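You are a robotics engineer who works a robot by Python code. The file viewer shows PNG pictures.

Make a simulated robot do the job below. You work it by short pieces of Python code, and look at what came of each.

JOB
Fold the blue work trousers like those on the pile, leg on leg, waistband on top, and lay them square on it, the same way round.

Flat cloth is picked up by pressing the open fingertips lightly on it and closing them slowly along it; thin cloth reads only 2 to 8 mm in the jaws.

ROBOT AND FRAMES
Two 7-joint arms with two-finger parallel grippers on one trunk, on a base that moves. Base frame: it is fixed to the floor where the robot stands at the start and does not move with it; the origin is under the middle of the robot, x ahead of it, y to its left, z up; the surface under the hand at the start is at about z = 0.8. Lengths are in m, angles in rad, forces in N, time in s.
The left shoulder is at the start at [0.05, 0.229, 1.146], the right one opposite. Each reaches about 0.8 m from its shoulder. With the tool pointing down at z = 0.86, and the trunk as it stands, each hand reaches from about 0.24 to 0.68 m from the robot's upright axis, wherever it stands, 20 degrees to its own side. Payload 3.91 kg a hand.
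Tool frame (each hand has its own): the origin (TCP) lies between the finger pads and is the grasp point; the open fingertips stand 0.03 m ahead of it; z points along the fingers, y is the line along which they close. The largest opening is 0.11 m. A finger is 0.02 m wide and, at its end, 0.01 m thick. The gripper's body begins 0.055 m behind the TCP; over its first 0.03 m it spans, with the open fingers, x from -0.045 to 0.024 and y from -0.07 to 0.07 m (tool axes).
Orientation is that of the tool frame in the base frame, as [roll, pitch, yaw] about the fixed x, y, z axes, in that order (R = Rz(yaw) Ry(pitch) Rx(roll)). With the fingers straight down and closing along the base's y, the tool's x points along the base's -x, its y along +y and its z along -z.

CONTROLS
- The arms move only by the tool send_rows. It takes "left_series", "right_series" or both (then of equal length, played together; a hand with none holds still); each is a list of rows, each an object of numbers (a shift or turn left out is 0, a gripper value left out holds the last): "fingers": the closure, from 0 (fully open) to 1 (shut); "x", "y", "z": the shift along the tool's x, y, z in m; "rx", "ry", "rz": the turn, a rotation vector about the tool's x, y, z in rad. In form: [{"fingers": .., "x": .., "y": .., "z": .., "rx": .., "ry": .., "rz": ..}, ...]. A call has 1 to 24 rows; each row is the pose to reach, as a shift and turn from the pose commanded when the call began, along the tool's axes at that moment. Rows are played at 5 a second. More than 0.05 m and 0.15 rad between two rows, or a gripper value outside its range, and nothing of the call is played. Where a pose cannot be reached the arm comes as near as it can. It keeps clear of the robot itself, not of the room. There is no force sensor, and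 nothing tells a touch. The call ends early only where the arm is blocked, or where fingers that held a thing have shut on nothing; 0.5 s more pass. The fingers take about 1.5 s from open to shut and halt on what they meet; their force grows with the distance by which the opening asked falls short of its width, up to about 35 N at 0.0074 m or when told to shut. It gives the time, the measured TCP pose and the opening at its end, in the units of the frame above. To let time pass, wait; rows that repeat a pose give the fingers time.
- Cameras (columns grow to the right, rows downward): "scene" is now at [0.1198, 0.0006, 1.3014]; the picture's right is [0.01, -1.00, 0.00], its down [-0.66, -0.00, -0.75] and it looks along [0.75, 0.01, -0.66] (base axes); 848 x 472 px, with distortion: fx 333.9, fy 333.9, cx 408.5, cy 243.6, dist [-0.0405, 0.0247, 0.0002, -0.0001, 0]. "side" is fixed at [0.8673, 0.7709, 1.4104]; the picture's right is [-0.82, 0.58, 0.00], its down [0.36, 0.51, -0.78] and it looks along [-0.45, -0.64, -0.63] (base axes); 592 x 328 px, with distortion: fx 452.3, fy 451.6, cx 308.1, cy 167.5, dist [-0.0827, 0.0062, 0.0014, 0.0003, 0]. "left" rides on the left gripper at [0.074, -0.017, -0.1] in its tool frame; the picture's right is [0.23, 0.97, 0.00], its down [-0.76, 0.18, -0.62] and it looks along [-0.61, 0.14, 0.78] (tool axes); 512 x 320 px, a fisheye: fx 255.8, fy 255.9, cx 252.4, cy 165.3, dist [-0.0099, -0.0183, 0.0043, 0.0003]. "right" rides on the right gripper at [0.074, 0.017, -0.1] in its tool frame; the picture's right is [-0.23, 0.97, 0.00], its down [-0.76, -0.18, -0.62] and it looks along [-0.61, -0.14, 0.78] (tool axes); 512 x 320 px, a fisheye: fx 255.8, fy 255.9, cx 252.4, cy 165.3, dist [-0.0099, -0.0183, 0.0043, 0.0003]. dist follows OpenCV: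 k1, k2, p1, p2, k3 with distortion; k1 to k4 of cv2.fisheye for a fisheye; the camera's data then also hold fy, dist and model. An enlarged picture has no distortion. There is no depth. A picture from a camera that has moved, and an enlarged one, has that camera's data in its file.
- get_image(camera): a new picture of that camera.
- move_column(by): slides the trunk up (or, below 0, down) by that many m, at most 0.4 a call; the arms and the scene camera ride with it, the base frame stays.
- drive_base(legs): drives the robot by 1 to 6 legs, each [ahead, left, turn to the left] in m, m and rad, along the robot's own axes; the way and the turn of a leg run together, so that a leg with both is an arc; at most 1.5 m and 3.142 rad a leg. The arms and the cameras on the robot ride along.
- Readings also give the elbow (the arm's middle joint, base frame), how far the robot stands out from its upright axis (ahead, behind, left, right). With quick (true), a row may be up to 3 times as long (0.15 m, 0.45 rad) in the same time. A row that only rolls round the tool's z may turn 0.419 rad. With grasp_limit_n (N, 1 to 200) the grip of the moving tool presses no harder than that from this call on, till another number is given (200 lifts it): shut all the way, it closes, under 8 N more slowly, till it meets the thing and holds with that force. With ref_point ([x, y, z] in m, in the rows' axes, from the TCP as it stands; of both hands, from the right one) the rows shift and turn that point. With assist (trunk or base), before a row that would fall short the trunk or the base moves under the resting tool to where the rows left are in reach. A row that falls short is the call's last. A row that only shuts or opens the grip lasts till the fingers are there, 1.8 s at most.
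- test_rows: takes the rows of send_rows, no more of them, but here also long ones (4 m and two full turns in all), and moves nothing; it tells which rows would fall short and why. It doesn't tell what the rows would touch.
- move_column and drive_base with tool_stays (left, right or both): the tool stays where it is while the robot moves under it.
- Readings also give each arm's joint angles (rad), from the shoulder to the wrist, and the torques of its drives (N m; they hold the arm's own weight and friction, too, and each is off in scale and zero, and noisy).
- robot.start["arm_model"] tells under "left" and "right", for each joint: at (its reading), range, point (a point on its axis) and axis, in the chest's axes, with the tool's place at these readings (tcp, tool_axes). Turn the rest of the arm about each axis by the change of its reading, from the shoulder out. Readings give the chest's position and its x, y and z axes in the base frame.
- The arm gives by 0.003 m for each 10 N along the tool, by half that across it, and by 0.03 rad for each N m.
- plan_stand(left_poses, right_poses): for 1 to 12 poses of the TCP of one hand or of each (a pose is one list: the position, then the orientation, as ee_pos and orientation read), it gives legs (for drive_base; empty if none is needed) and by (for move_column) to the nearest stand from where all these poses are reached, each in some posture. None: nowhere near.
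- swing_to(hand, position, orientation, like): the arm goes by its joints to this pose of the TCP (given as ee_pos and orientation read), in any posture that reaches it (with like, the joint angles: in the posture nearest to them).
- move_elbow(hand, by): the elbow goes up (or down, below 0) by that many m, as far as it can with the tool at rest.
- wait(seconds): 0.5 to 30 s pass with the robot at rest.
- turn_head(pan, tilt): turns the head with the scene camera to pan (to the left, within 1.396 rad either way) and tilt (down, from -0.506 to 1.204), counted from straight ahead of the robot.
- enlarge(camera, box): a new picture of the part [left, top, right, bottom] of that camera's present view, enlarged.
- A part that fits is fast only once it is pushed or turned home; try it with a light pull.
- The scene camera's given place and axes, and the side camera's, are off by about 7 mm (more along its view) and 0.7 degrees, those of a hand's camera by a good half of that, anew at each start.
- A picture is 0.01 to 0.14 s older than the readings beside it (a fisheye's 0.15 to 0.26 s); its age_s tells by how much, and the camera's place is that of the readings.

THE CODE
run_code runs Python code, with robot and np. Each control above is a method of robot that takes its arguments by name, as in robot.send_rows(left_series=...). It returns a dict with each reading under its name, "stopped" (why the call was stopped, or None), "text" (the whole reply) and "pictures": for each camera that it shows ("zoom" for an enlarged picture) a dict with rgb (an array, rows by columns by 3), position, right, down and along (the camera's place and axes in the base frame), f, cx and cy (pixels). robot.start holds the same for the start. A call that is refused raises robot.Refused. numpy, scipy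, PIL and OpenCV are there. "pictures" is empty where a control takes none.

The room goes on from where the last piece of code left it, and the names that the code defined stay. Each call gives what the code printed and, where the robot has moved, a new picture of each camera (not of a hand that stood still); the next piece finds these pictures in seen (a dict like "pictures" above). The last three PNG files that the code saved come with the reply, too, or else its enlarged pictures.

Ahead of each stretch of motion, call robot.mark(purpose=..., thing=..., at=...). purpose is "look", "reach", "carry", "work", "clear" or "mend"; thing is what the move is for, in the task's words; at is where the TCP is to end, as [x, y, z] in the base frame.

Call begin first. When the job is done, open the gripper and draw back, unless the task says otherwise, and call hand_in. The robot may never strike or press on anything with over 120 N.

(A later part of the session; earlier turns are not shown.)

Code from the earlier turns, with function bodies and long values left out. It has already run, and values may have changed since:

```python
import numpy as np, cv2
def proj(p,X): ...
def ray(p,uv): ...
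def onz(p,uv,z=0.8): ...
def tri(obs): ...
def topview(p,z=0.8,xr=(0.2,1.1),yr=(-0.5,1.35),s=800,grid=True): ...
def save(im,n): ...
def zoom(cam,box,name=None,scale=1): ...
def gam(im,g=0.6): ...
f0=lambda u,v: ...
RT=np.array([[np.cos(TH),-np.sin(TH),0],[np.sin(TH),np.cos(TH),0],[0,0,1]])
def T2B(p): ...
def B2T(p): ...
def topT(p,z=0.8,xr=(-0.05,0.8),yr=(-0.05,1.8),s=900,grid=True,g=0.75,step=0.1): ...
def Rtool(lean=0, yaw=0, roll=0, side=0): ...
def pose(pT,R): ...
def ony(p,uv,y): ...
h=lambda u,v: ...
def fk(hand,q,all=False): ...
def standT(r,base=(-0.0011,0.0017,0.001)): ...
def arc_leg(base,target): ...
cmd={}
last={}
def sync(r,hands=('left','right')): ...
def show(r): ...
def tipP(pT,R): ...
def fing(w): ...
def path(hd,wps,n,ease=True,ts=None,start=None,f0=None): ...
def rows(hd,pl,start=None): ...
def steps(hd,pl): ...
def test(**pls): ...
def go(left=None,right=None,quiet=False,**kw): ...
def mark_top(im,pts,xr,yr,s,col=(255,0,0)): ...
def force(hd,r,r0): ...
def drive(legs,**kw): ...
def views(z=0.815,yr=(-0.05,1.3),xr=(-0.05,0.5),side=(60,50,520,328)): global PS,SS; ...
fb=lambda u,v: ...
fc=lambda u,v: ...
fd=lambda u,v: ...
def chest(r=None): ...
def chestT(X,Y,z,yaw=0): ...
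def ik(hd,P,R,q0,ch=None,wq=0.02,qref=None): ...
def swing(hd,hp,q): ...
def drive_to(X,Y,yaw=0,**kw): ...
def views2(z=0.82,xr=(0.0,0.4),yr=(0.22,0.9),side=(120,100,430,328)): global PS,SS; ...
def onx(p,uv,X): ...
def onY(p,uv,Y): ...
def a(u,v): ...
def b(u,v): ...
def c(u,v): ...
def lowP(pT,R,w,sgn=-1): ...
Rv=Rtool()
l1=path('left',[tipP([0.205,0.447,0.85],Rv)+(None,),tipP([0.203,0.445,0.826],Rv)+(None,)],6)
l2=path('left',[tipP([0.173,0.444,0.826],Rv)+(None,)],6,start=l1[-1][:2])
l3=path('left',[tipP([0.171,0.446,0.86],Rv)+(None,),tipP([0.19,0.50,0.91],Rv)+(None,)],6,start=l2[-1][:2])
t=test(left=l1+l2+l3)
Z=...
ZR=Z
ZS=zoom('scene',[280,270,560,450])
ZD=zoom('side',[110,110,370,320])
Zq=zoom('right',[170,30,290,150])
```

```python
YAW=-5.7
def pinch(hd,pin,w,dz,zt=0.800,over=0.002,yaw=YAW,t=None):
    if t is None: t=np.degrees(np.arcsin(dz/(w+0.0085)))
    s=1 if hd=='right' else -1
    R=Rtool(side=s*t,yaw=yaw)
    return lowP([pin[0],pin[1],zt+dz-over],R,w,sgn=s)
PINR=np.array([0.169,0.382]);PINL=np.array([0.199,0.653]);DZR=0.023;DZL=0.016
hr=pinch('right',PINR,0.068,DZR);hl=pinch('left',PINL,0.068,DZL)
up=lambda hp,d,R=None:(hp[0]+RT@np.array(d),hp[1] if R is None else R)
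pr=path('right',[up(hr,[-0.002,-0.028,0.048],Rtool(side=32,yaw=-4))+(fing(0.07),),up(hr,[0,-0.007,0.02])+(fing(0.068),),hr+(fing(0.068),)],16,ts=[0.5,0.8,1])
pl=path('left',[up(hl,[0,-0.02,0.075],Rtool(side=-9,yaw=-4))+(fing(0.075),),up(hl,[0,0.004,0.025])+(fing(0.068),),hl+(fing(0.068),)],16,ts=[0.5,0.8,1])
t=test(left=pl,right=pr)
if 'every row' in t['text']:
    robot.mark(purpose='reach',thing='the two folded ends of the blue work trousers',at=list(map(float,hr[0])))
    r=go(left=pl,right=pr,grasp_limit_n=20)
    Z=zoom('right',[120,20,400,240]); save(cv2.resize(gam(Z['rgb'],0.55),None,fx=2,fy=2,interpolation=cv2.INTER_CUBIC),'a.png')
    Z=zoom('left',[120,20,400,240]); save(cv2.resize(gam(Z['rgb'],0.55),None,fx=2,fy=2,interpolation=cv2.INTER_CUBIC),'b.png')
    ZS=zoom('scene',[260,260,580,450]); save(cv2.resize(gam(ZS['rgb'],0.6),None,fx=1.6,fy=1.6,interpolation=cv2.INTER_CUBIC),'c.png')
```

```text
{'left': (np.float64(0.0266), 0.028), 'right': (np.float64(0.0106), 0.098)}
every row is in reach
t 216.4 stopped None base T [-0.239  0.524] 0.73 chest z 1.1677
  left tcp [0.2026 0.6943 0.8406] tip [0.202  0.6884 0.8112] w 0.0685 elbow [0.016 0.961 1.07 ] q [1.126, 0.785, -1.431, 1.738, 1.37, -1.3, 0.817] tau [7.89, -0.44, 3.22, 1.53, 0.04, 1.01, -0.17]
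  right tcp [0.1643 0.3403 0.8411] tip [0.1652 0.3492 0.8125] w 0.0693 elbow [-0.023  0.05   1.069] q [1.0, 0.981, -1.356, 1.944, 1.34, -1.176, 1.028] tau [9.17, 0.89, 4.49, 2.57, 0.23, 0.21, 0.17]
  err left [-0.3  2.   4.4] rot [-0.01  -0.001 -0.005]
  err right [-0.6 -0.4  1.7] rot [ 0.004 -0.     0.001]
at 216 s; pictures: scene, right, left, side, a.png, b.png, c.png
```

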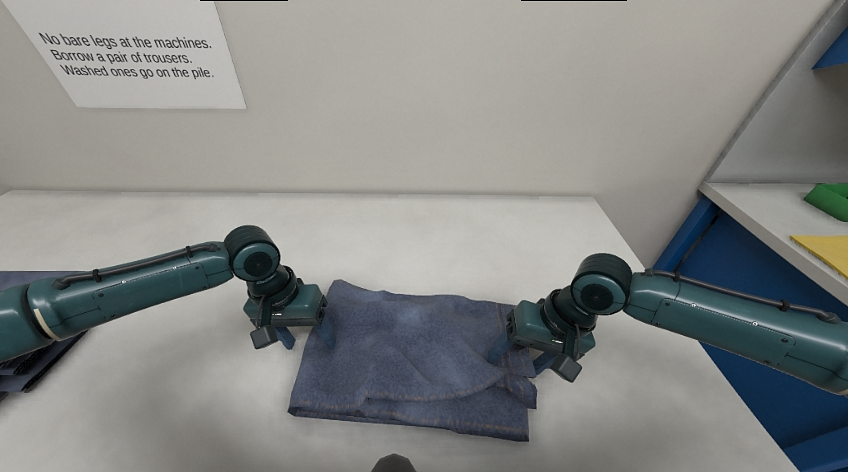

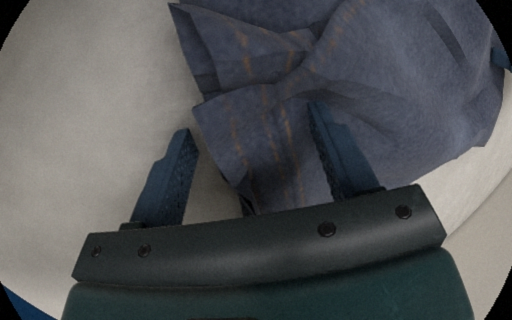

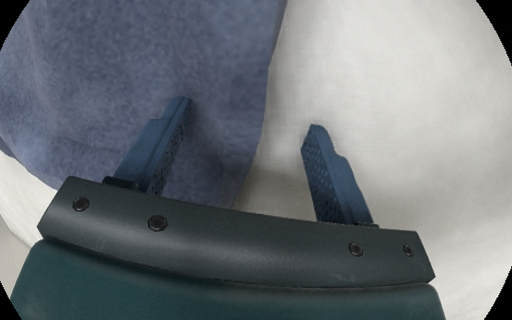

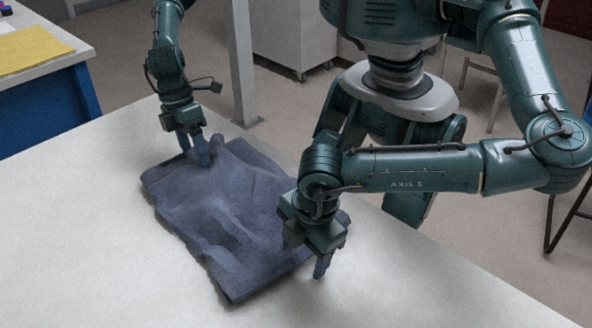

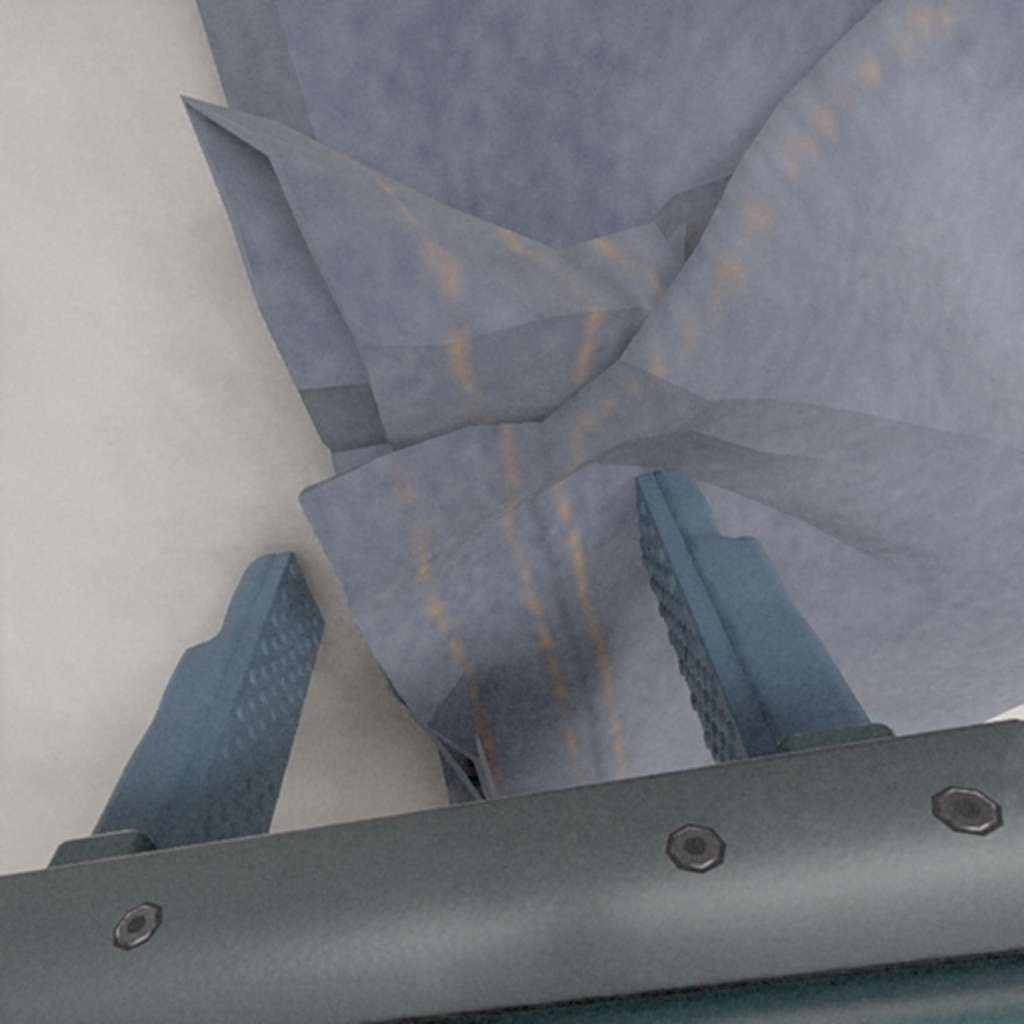

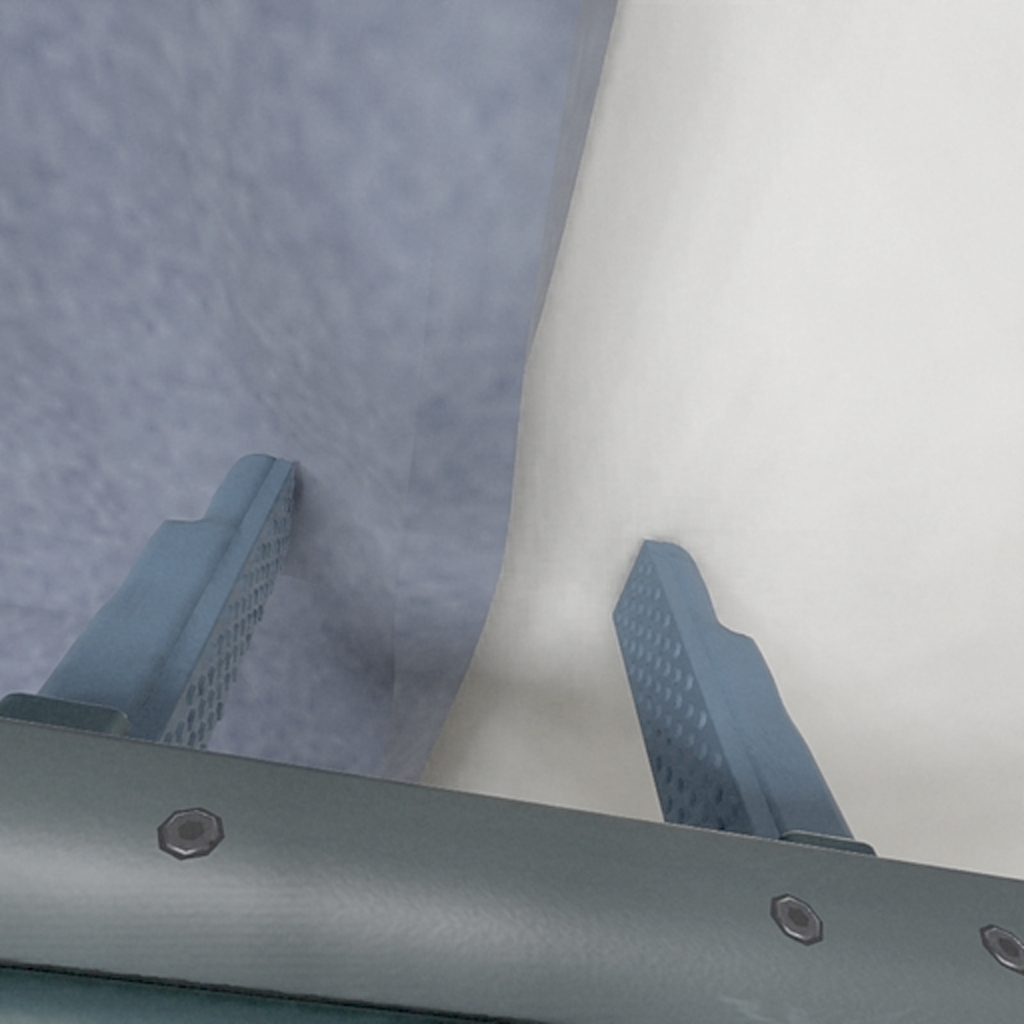

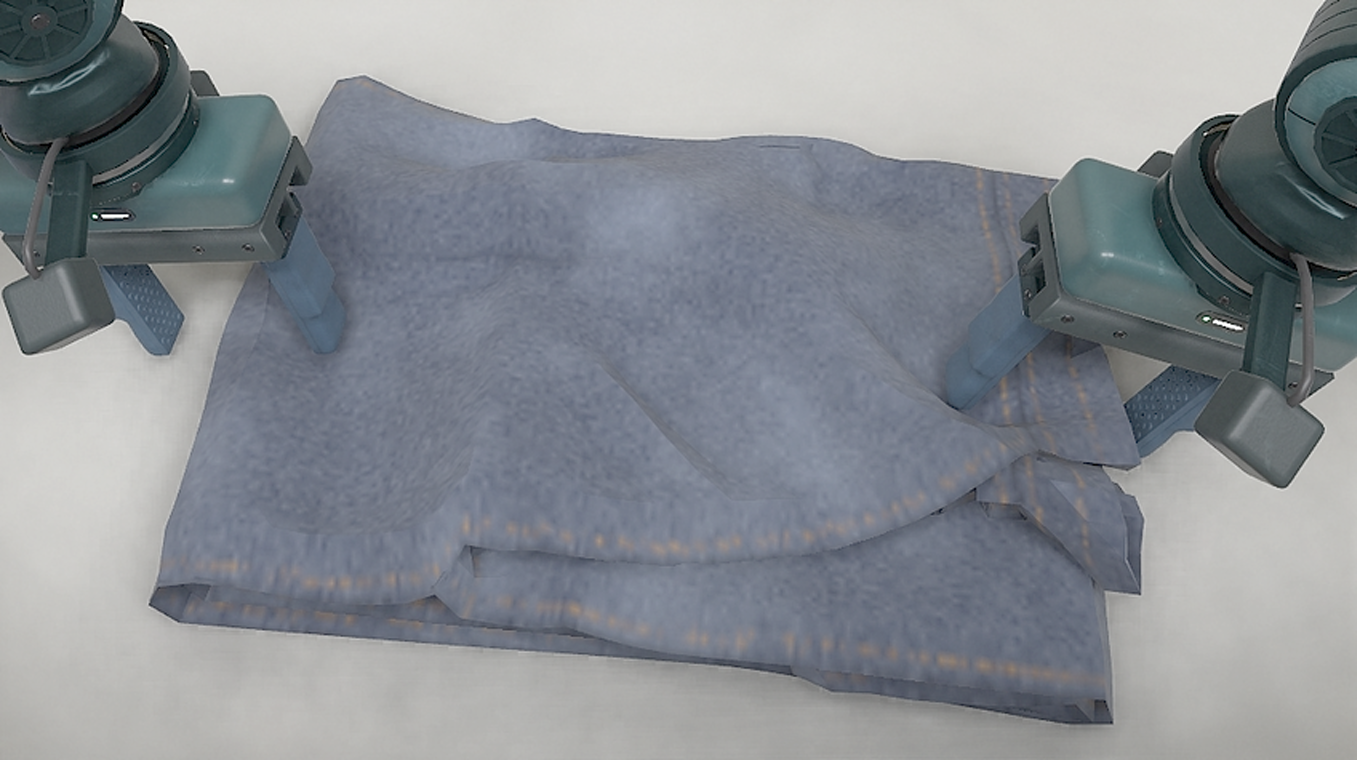

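```python
n=13
pr=[];pl=[]
for i in range(1,n+1):
    u=i/n;u=0.5*u+0.5*np.sin(u*np.pi/2)
    wr=0.068+(0.025-0.068)*u;wl_=0.068+(0.018-0.068)*u
    pr.append(pinch('right',PINR,wr,DZR,zt=0.800)+(fing(wr),))
    pl.append(pinch('left',PINL,wl_,DZL,zt=0.802)+(fing(wl_),))
t=test(left=pl,right=pr)
if 'every row' in t['text']:
    robot.mark(purpose='reach',thing='the two folded ends of the blue work trousers',at=list(map(float,pr[-1][0])))
    r=go(left=pl,right=pr,grasp_limit_n=20)
    Z=zoom('right',[120,20,400,240]); save(cv2.resize(gam(Z['rgb'],0.55),None,fx=2,fy=2,interpolation=cv2.INTER_CUBIC),'a.png')
    Z=zoom('left',[120,20,400,240]); save(cv2.resize(gam(Z['rgb'],0.55),None,fx=2,fy=2,interpolation=cv2.INTER_CUBIC),'b.png')
    ZS=zoom('scene',[260,260,580,450]); save(cv2.resize(gam(ZS['rgb'],0.6),None,fx=1.6,fy=1.6,interpolation=cv2.INTER_CUBIC),'c.png')
```

```text
{'left': (np.float64(0.0029), 0.055), 'right': (np.float64(0.0017), 0.048)}
every row is in reach
t 219.3 stopped None base T [-0.239  0.524] 0.73 chest z 1.1679
  left tcp [0.2016 0.6815 0.8388] tip [0.2    0.6636 0.8147] w 0.0191 elbow [-0.017  0.98   1.048] q [0.953, 0.869, -1.283, 1.644, 1.745, -1.061, 0.445] tau [6.46, -1.62, 2.64, 3.14, 0.77, 0.75, -0.04]
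  right tcp [0.1653 0.3505 0.8366] tip [0.1672 0.3709 0.8147] w 0.025 elbow [-0.065  0.032  1.057] q [0.778, 1.079, -1.223, 1.85, 1.777, -0.817, 0.543] tau [7.28, 2.49, 5.06, 3.14, 0.3, 0.61, 0.08]
  err left [0.1 3.3 4.3] rot [-0.008 -0.006 -0.001]
  err right [-0.7 -2.   2.4] rot [0.003 0.004 0.004]
at 219 s; pictures: scene, right, left, side, a.png, b.png, c.png
```

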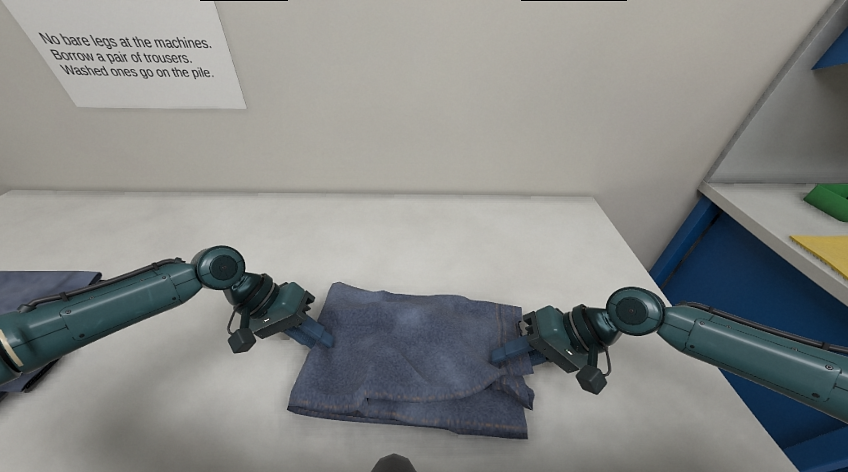

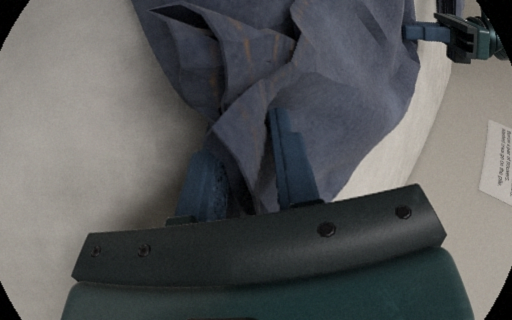

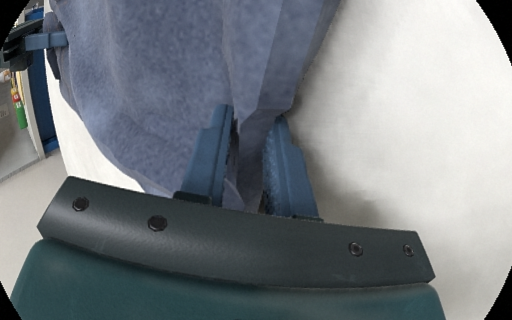

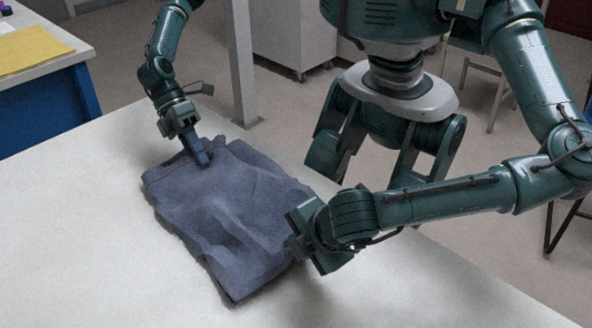

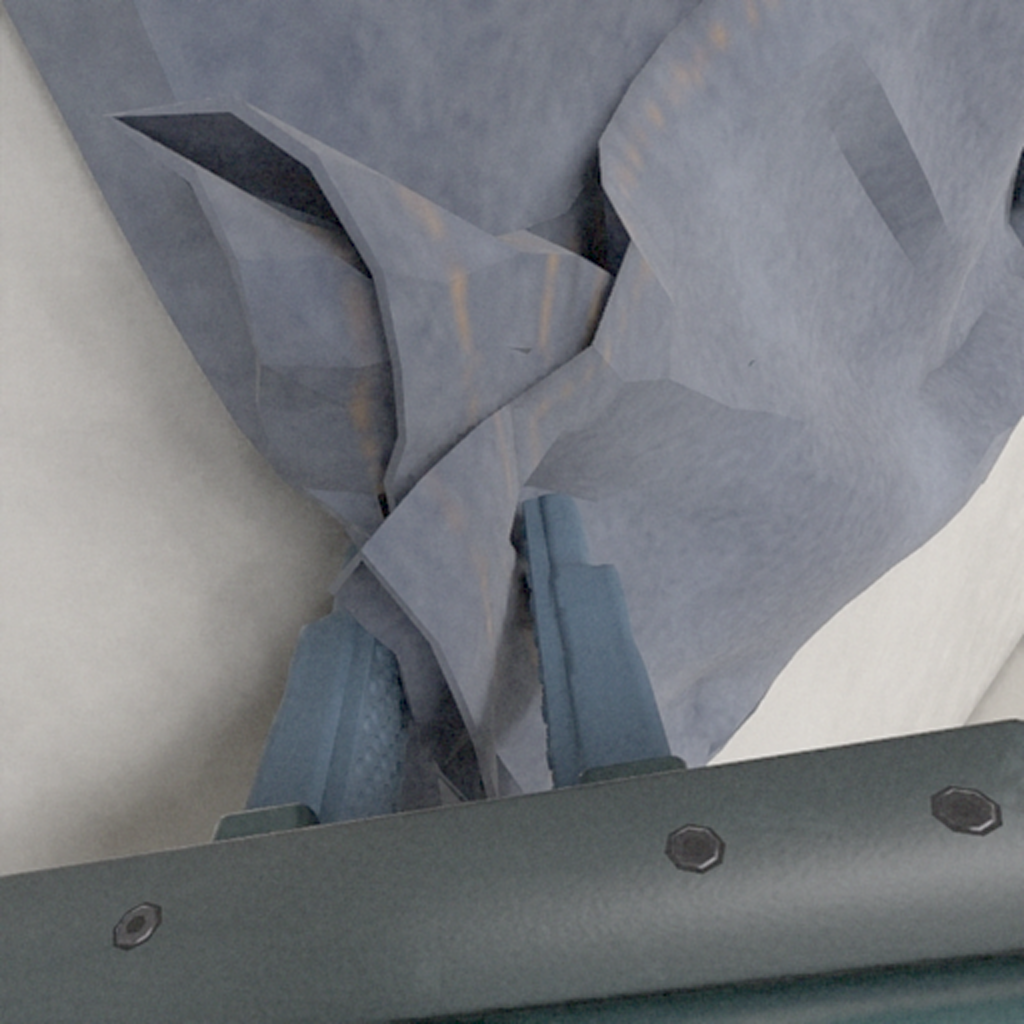

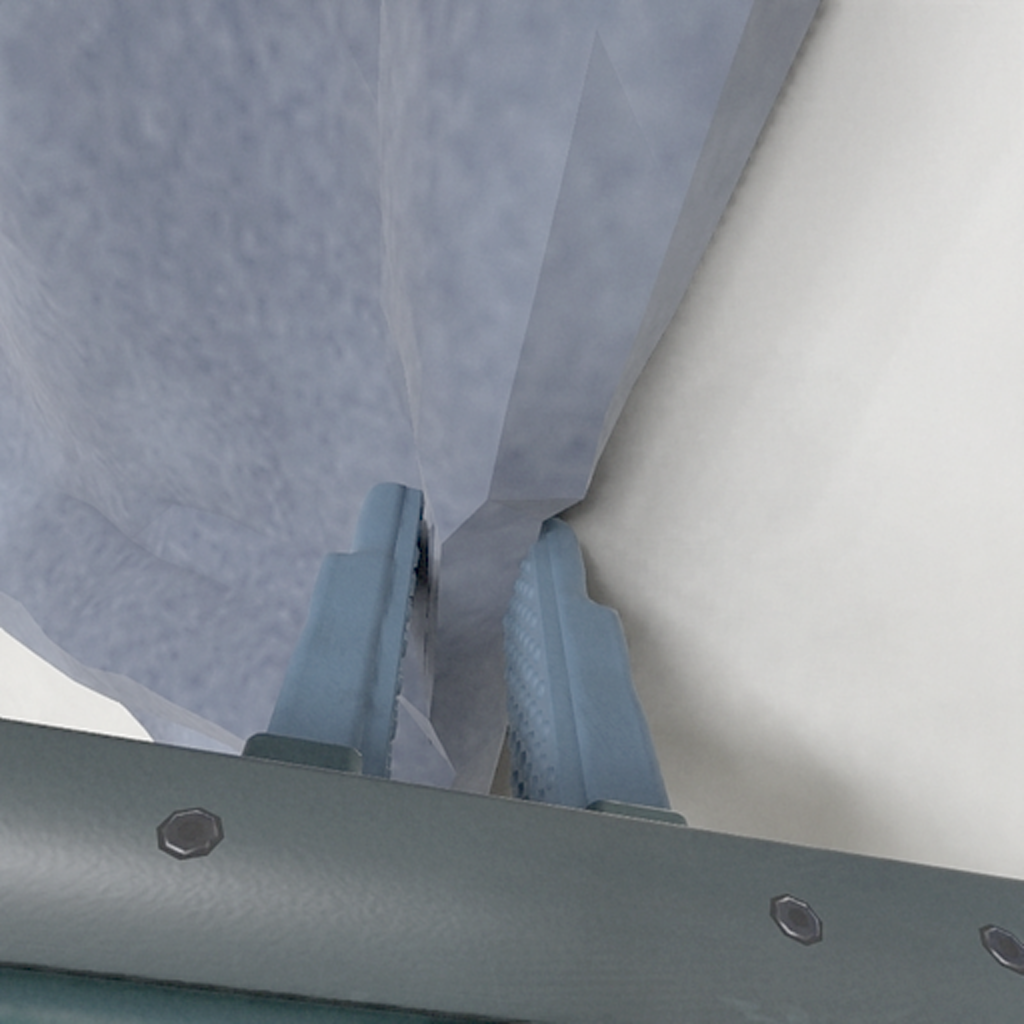

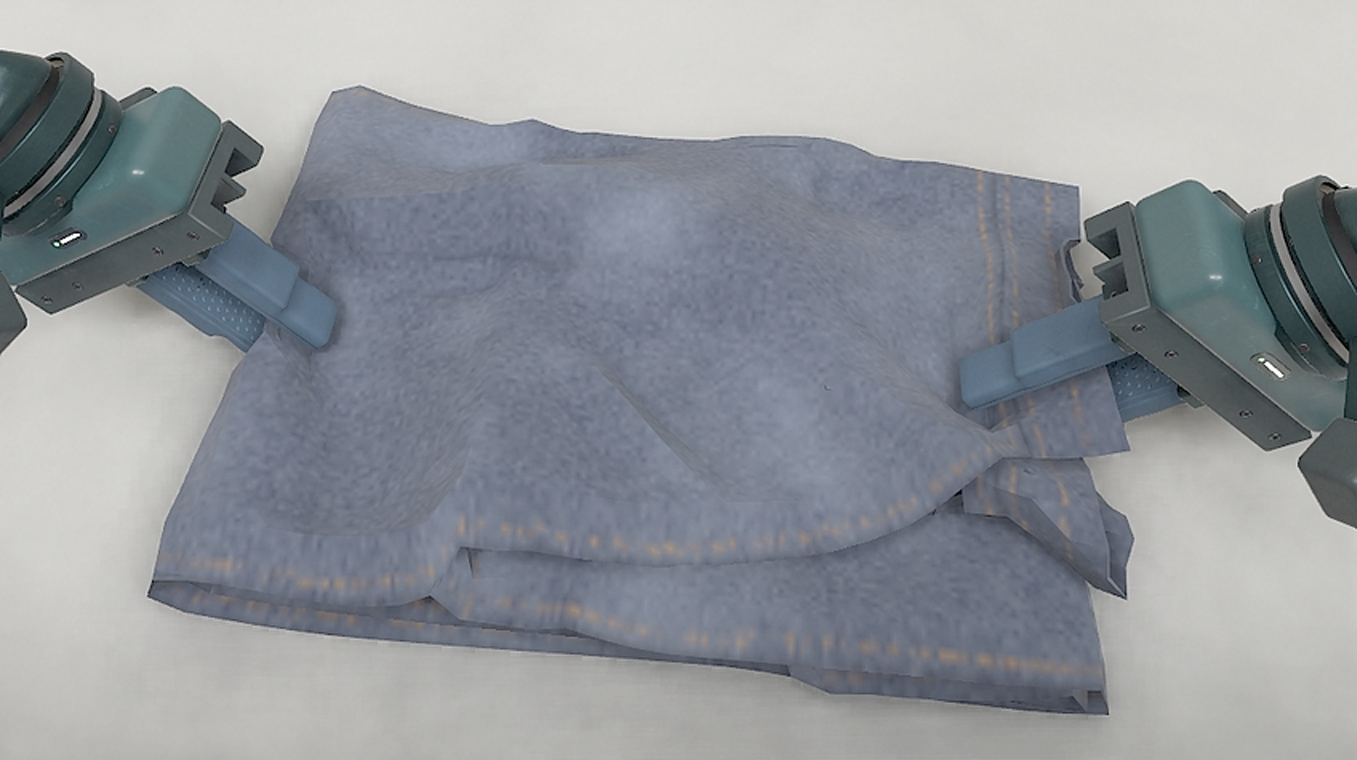

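```python
def hold(cX,cY,z,span,yaw,tl,tr,zr=None):
    # the line between the tips lies about 0.7 deg off the packet's own axis
    a_=np.radians(yaw-0.7);u=np.array([-np.sin(a_),np.cos(a_)])
    L=np.r_[np.array([cX,cY])+u*span/2,z];R_=np.r_[np.array([cX,cY])-u*span/2,z if zr is None else zr]
    return tipP(L,Rtool(side=-tl,yaw=yaw))+(1.0,),tipP(R_,Rtool(side=tr,yaw=yaw))+(1.0,)
sl=[(cmd['left'][0]+np.array([0,0,0.001*i]),cmd['left'][1],1.0) for i in range(1,5)]
sr=[(cmd['right'][0]+np.array([0,0,0.0005*i]),cmd['right'][1],1.0) for i in range(1,5)]
h1=hold(0.184,0.517,0.85,0.282,YAW,39,43);h2=hold(0.184,0.517,0.895,0.255,YAW,38,40)
pl=path('left',[h1[0],h2[0]],8,start=sl[-1][:2],f0=1.0);pr=path('right',[h1[1],h2[1]],8,start=sr[-1][:2],f0=1.0)
t=test(left=sl+pl,right=sr+pr)
if 'every row' in t['text']:
    robot.mark(purpose='carry',thing='folded blue work trousers, to the pile',at=list(map(float,pr[-1][0])))
    r=go(left=sl+pl,right=sr+pr,grasp_limit_n=22)
    Z=zoom('right',[80,0,400,240]); save(cv2.resize(gam(Z['rgb'],0.55),None,fx=2,fy=2,interpolation=cv2.INTER_CUBIC),'a.png')
    ZD=zoom('side',[110,90,390,320]); save(cv2.resize(gam(ZD['rgb'],0.6),None,fx=2.2,fy=2.2,interpolation=cv2.INTER_CUBIC),'b.png')
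    ZS=zoom('scene',[260,240,580,440]); save(cv2.resize(gam(ZS['rgb'],0.6),None,fx=1.6,fy=1.6,interpolation=cv2.INTER_CUBIC),'c.png')
```

```text
{'left': (np.float64(0.0132), 0.011), 'right': (np.float64(0.0135), 0.015)}
every row is in reach
t 222.8 stopped None base T [-0.239  0.524] 0.73 chest z 1.1675
  left tcp [0.2    0.6614 0.918 ] tip [0.198  0.643  0.8943] w 0.0086 elbow [-0.008  0.983  1.071] q [1.065, 0.885, -1.22, 1.77, 1.787, -1.166, 0.609] tau [12.19, 1.65, 6.62, 1.92, 0.58, 0.36, 0.0]
  right tcp [0.1678 0.3712 0.918 ] tip [0.1696 0.3905 0.8951] w 0.0137 elbow [-0.049  0.029  1.083] q [0.969, 1.093, -1.203, 2.005, 1.714, -0.963, 0.826] tau [11.18, 3.57, 7.67, 2.39, 0.66, 0.72, 0.0]
  err left [-0.1 -0.7 -0.6] rot [-0.001  0.004 -0.003]
  err right [-0.1  0.1  0. ] rot [-0.005  0.004  0.001]
at 223 s; pictures: scene, right, left, side, a.png, b.png, c.png
```

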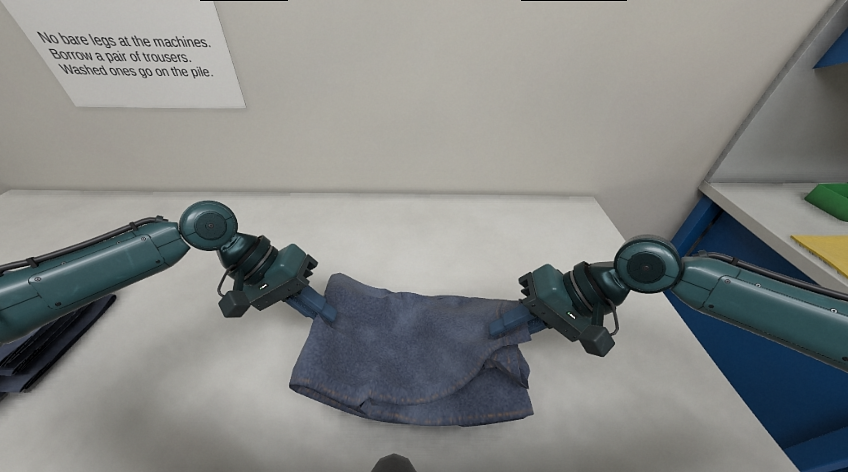

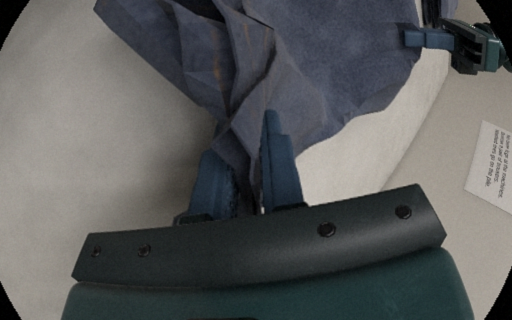

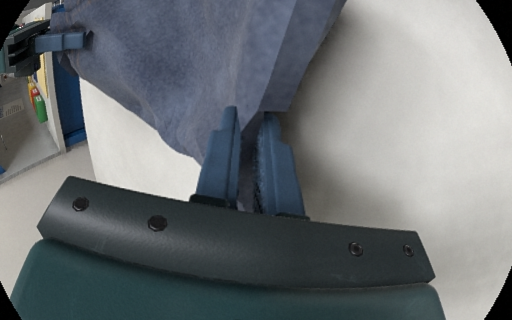

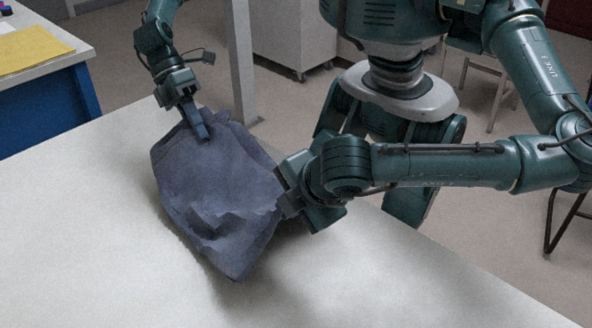

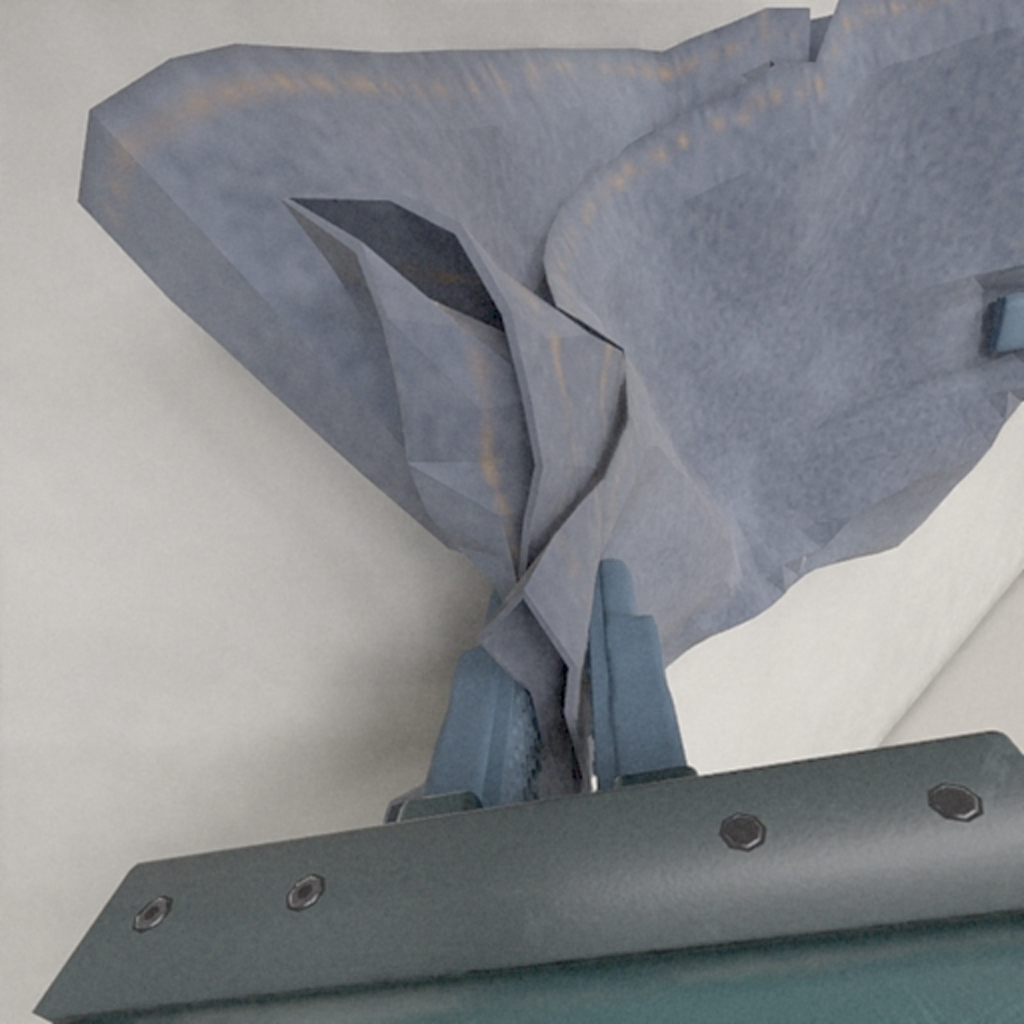

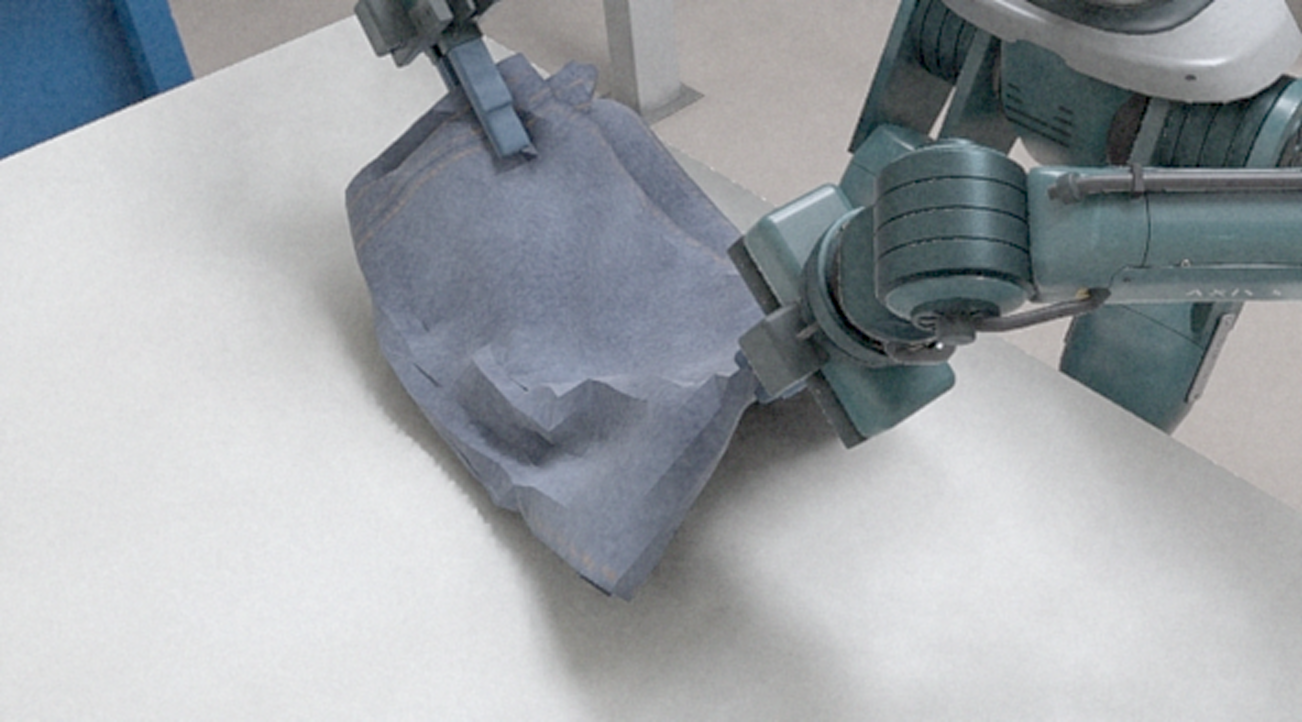

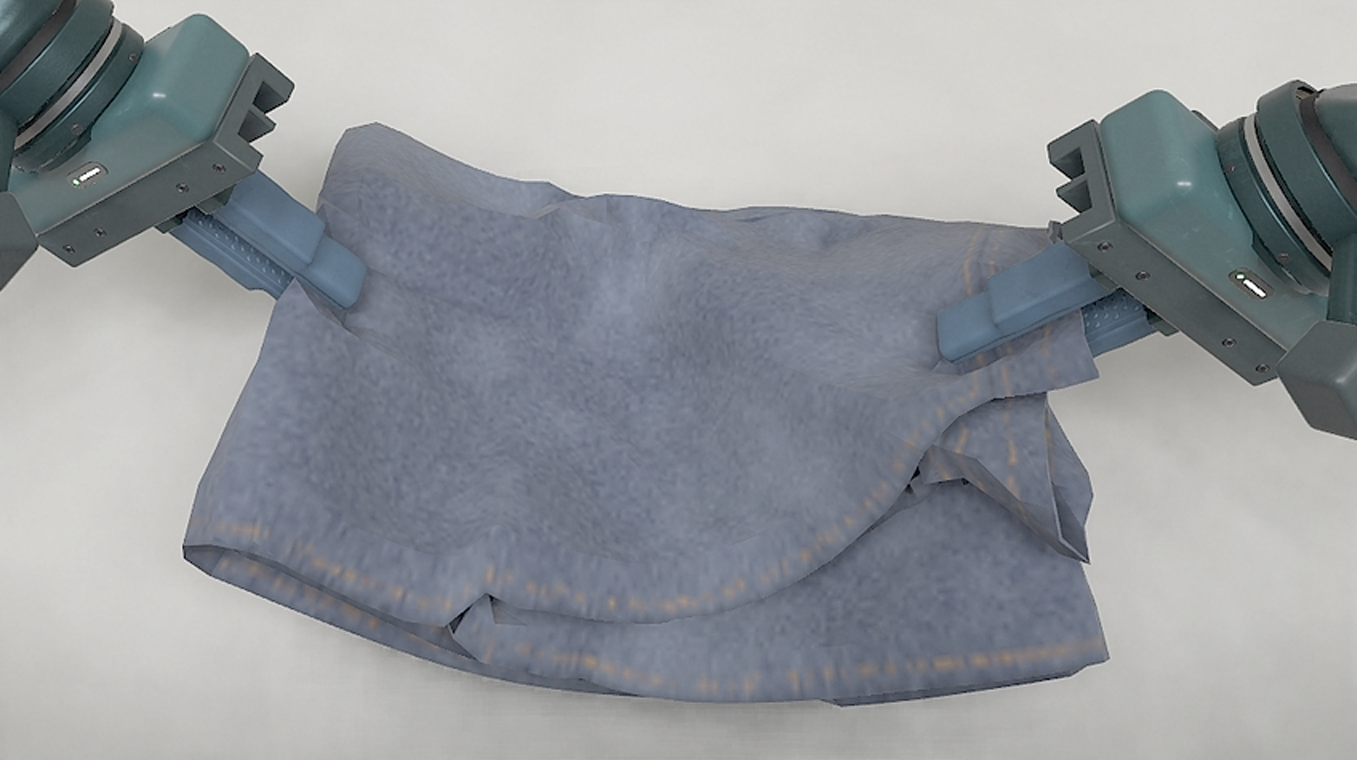

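```python
h1=hold(0.184,0.522,0.945,0.228,-5.0,32,33);h2=hold(0.178,0.56,1.04,0.215,0,28,28)
pl=path('left',[h1[0],h2[0]],14);pr=path('right',[h1[1],h2[1]],14)
t=test(left=pl,right=pr)
if 'every row' in t['text']:
    r=go(left=pl,right=pr)
    ZD=zoom('side',[110,40,420,300]); save(cv2.resize(gam(ZD['rgb'],0.6),None,fx=2.2,fy=2.2,interpolation=cv2.INTER_CUBIC),'b.png')
    ZS=zoom('scene',[220,150,560,400]); save(cv2.resize(gam(ZS['rgb'],0.6),None,fx=1.6,fy=1.6,interpolation=cv2.INTER_CUBIC),'c.png')
```

```text
{'left': (np.float64(0.0141), 0.026), 'right': (np.float64(0.0152), 0.03)}
every row is in reach
t 226.5 stopped None base T [-0.239  0.524] 0.73 chest z 1.1669
  left tcp [0.1788 0.6811 1.065 ] tip [0.1788 0.6671 1.0385] w 0.0086 elbow [1.000e-03 9.940e-01 1.141e+00] q [1.4, 0.939, -1.138, 1.941, 1.852, -1.473, 1.0] tau [11.24, 0.72, 6.42, -0.53, 0.34, 0.45, -0.03]
  right tcp [0.1771 0.4387 1.066 ] tip [0.1771 0.453  1.0396] w 0.0134 elbow [0.048 0.094 1.137] q [1.408, 0.773, -1.152, 1.953, 1.768, -1.436, 1.192] tau [14.22, 0.06, 7.94, 0.7, 0.28, 0.55, -0.02]
  err left [-0.5 -0.5 -1.5] rot [-0.002  0.002 -0.001]
  err right [ 0.5  0.3 -0.5] rot [-0.007  0.003  0.006]
at 227 s; pictures: scene, right, left, side, b.png, c.png
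```

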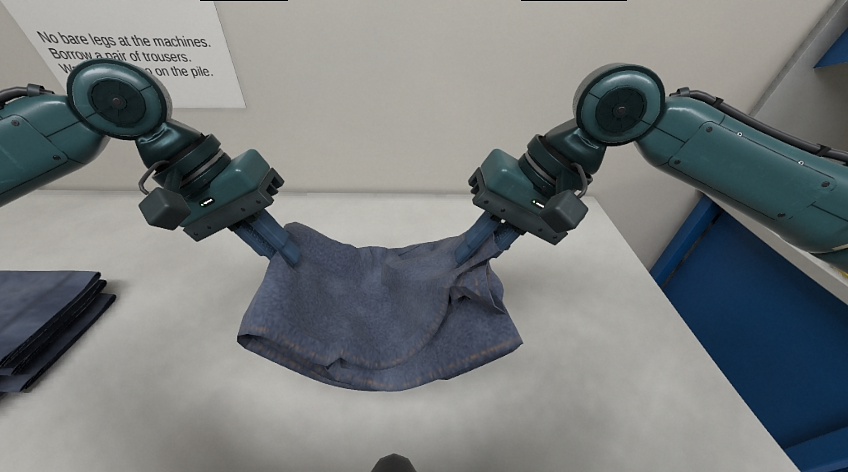

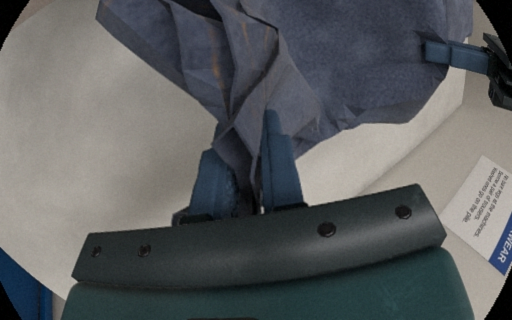

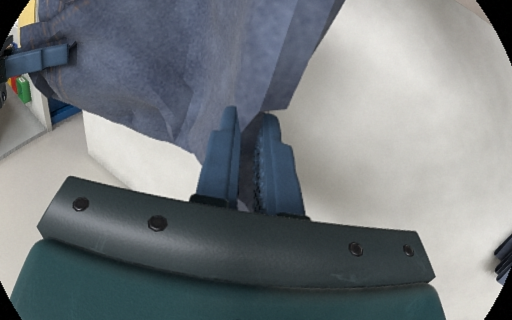

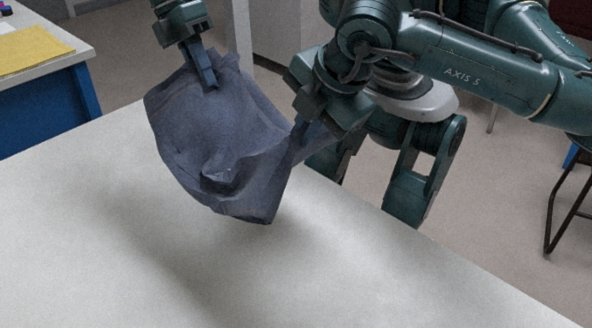

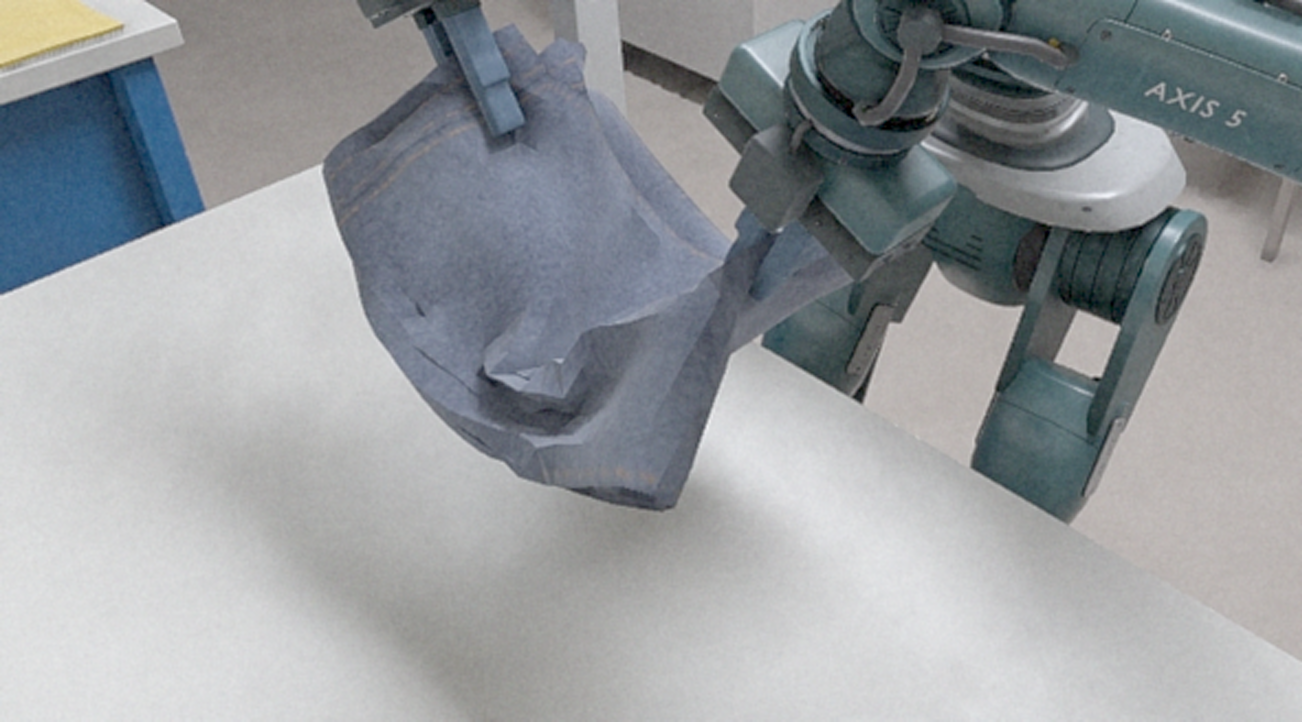

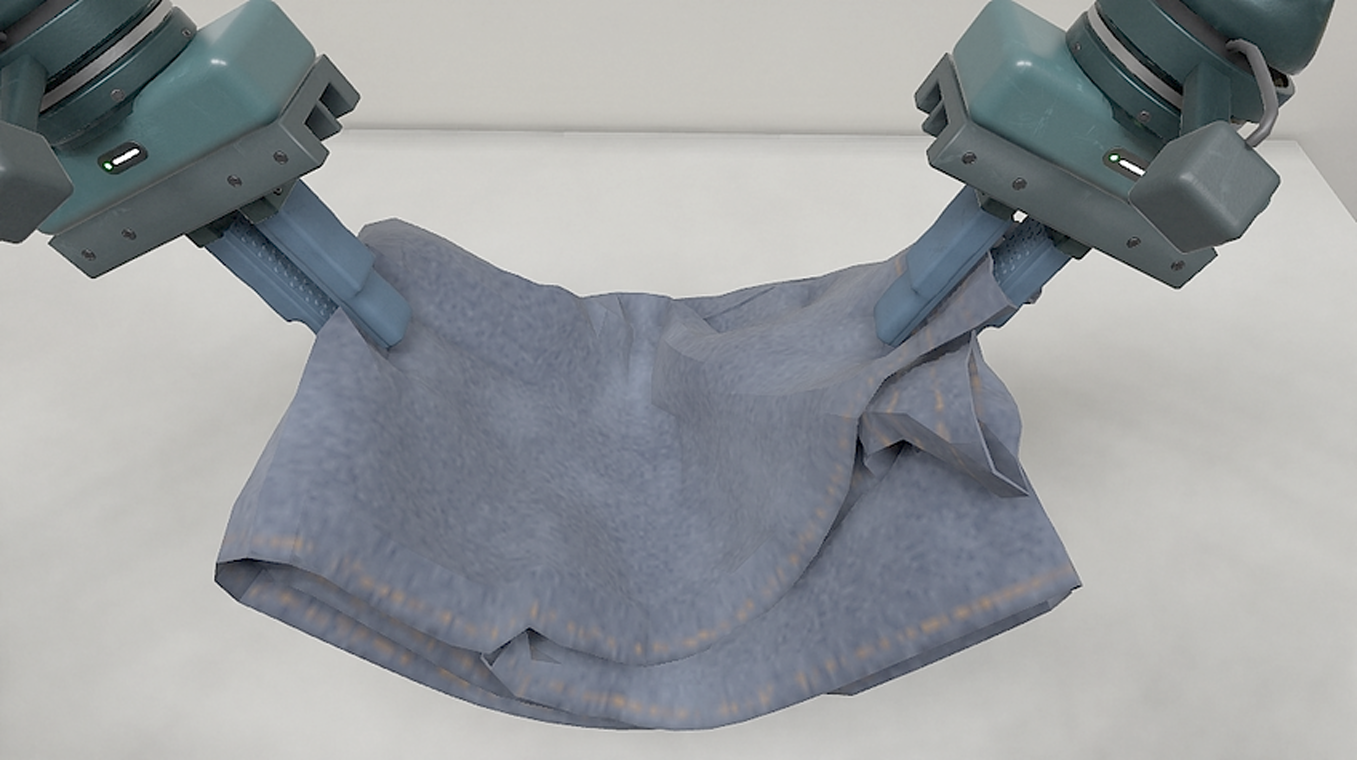

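```python
print('near edge',[onx(ZS,b(680,728),x) for x in (0.05,0.06,0.07)])
print('far edge',[onx(ZD,c(470,440),x) for x in (0.28,0.30,0.32)])
for n,obs in dict(lfar=[(ZS,b(362,230)),(ZD,c(678,490))]).items():
    X,e=tri([(p_,u[0]) for p_,u in obs]);print(n,B2T(X).round(4),e)
print({k:v for k,v in last.items() if 'out' in k or 'stand' in k})
robot.mark(purpose='look',thing='bench left of the table, beside the pile',at=list(map(float,cmd['left'][0])))
r=robot.turn_head(pan=1.15,tilt=0.38)
PB=robot.get_image(camera='scene')['pictures']['scene'];save(cv2.resize(gam(PB['rgb']),None,fx=1.7,fy=1.7),'a.png')
```

```text
near edge [array([[0.05 , 0.547, 0.953]]), array([[0.06 , 0.548, 0.931]]), array([[0.07 , 0.55 , 0.909]])]
far edge [array([[0.28 , 0.534, 0.903]]), array([[0.3  , 0.571, 0.94 ]]), array([[0.32 , 0.608, 0.977]])]
lfar [0.2863 0.7261 0.9976] [array([-3.8,  2.2]), array([-3.3, -0.8])]
{'stands out': [0.47, 0.3, 0.54, 0.5], "left joints allow a turn about the tool's z of": [4.014, -2.094], "right joints allow a turn about the tool's z of": [1.745, -4.189]}
at 229 s; pictures: scene, side, a.png
```

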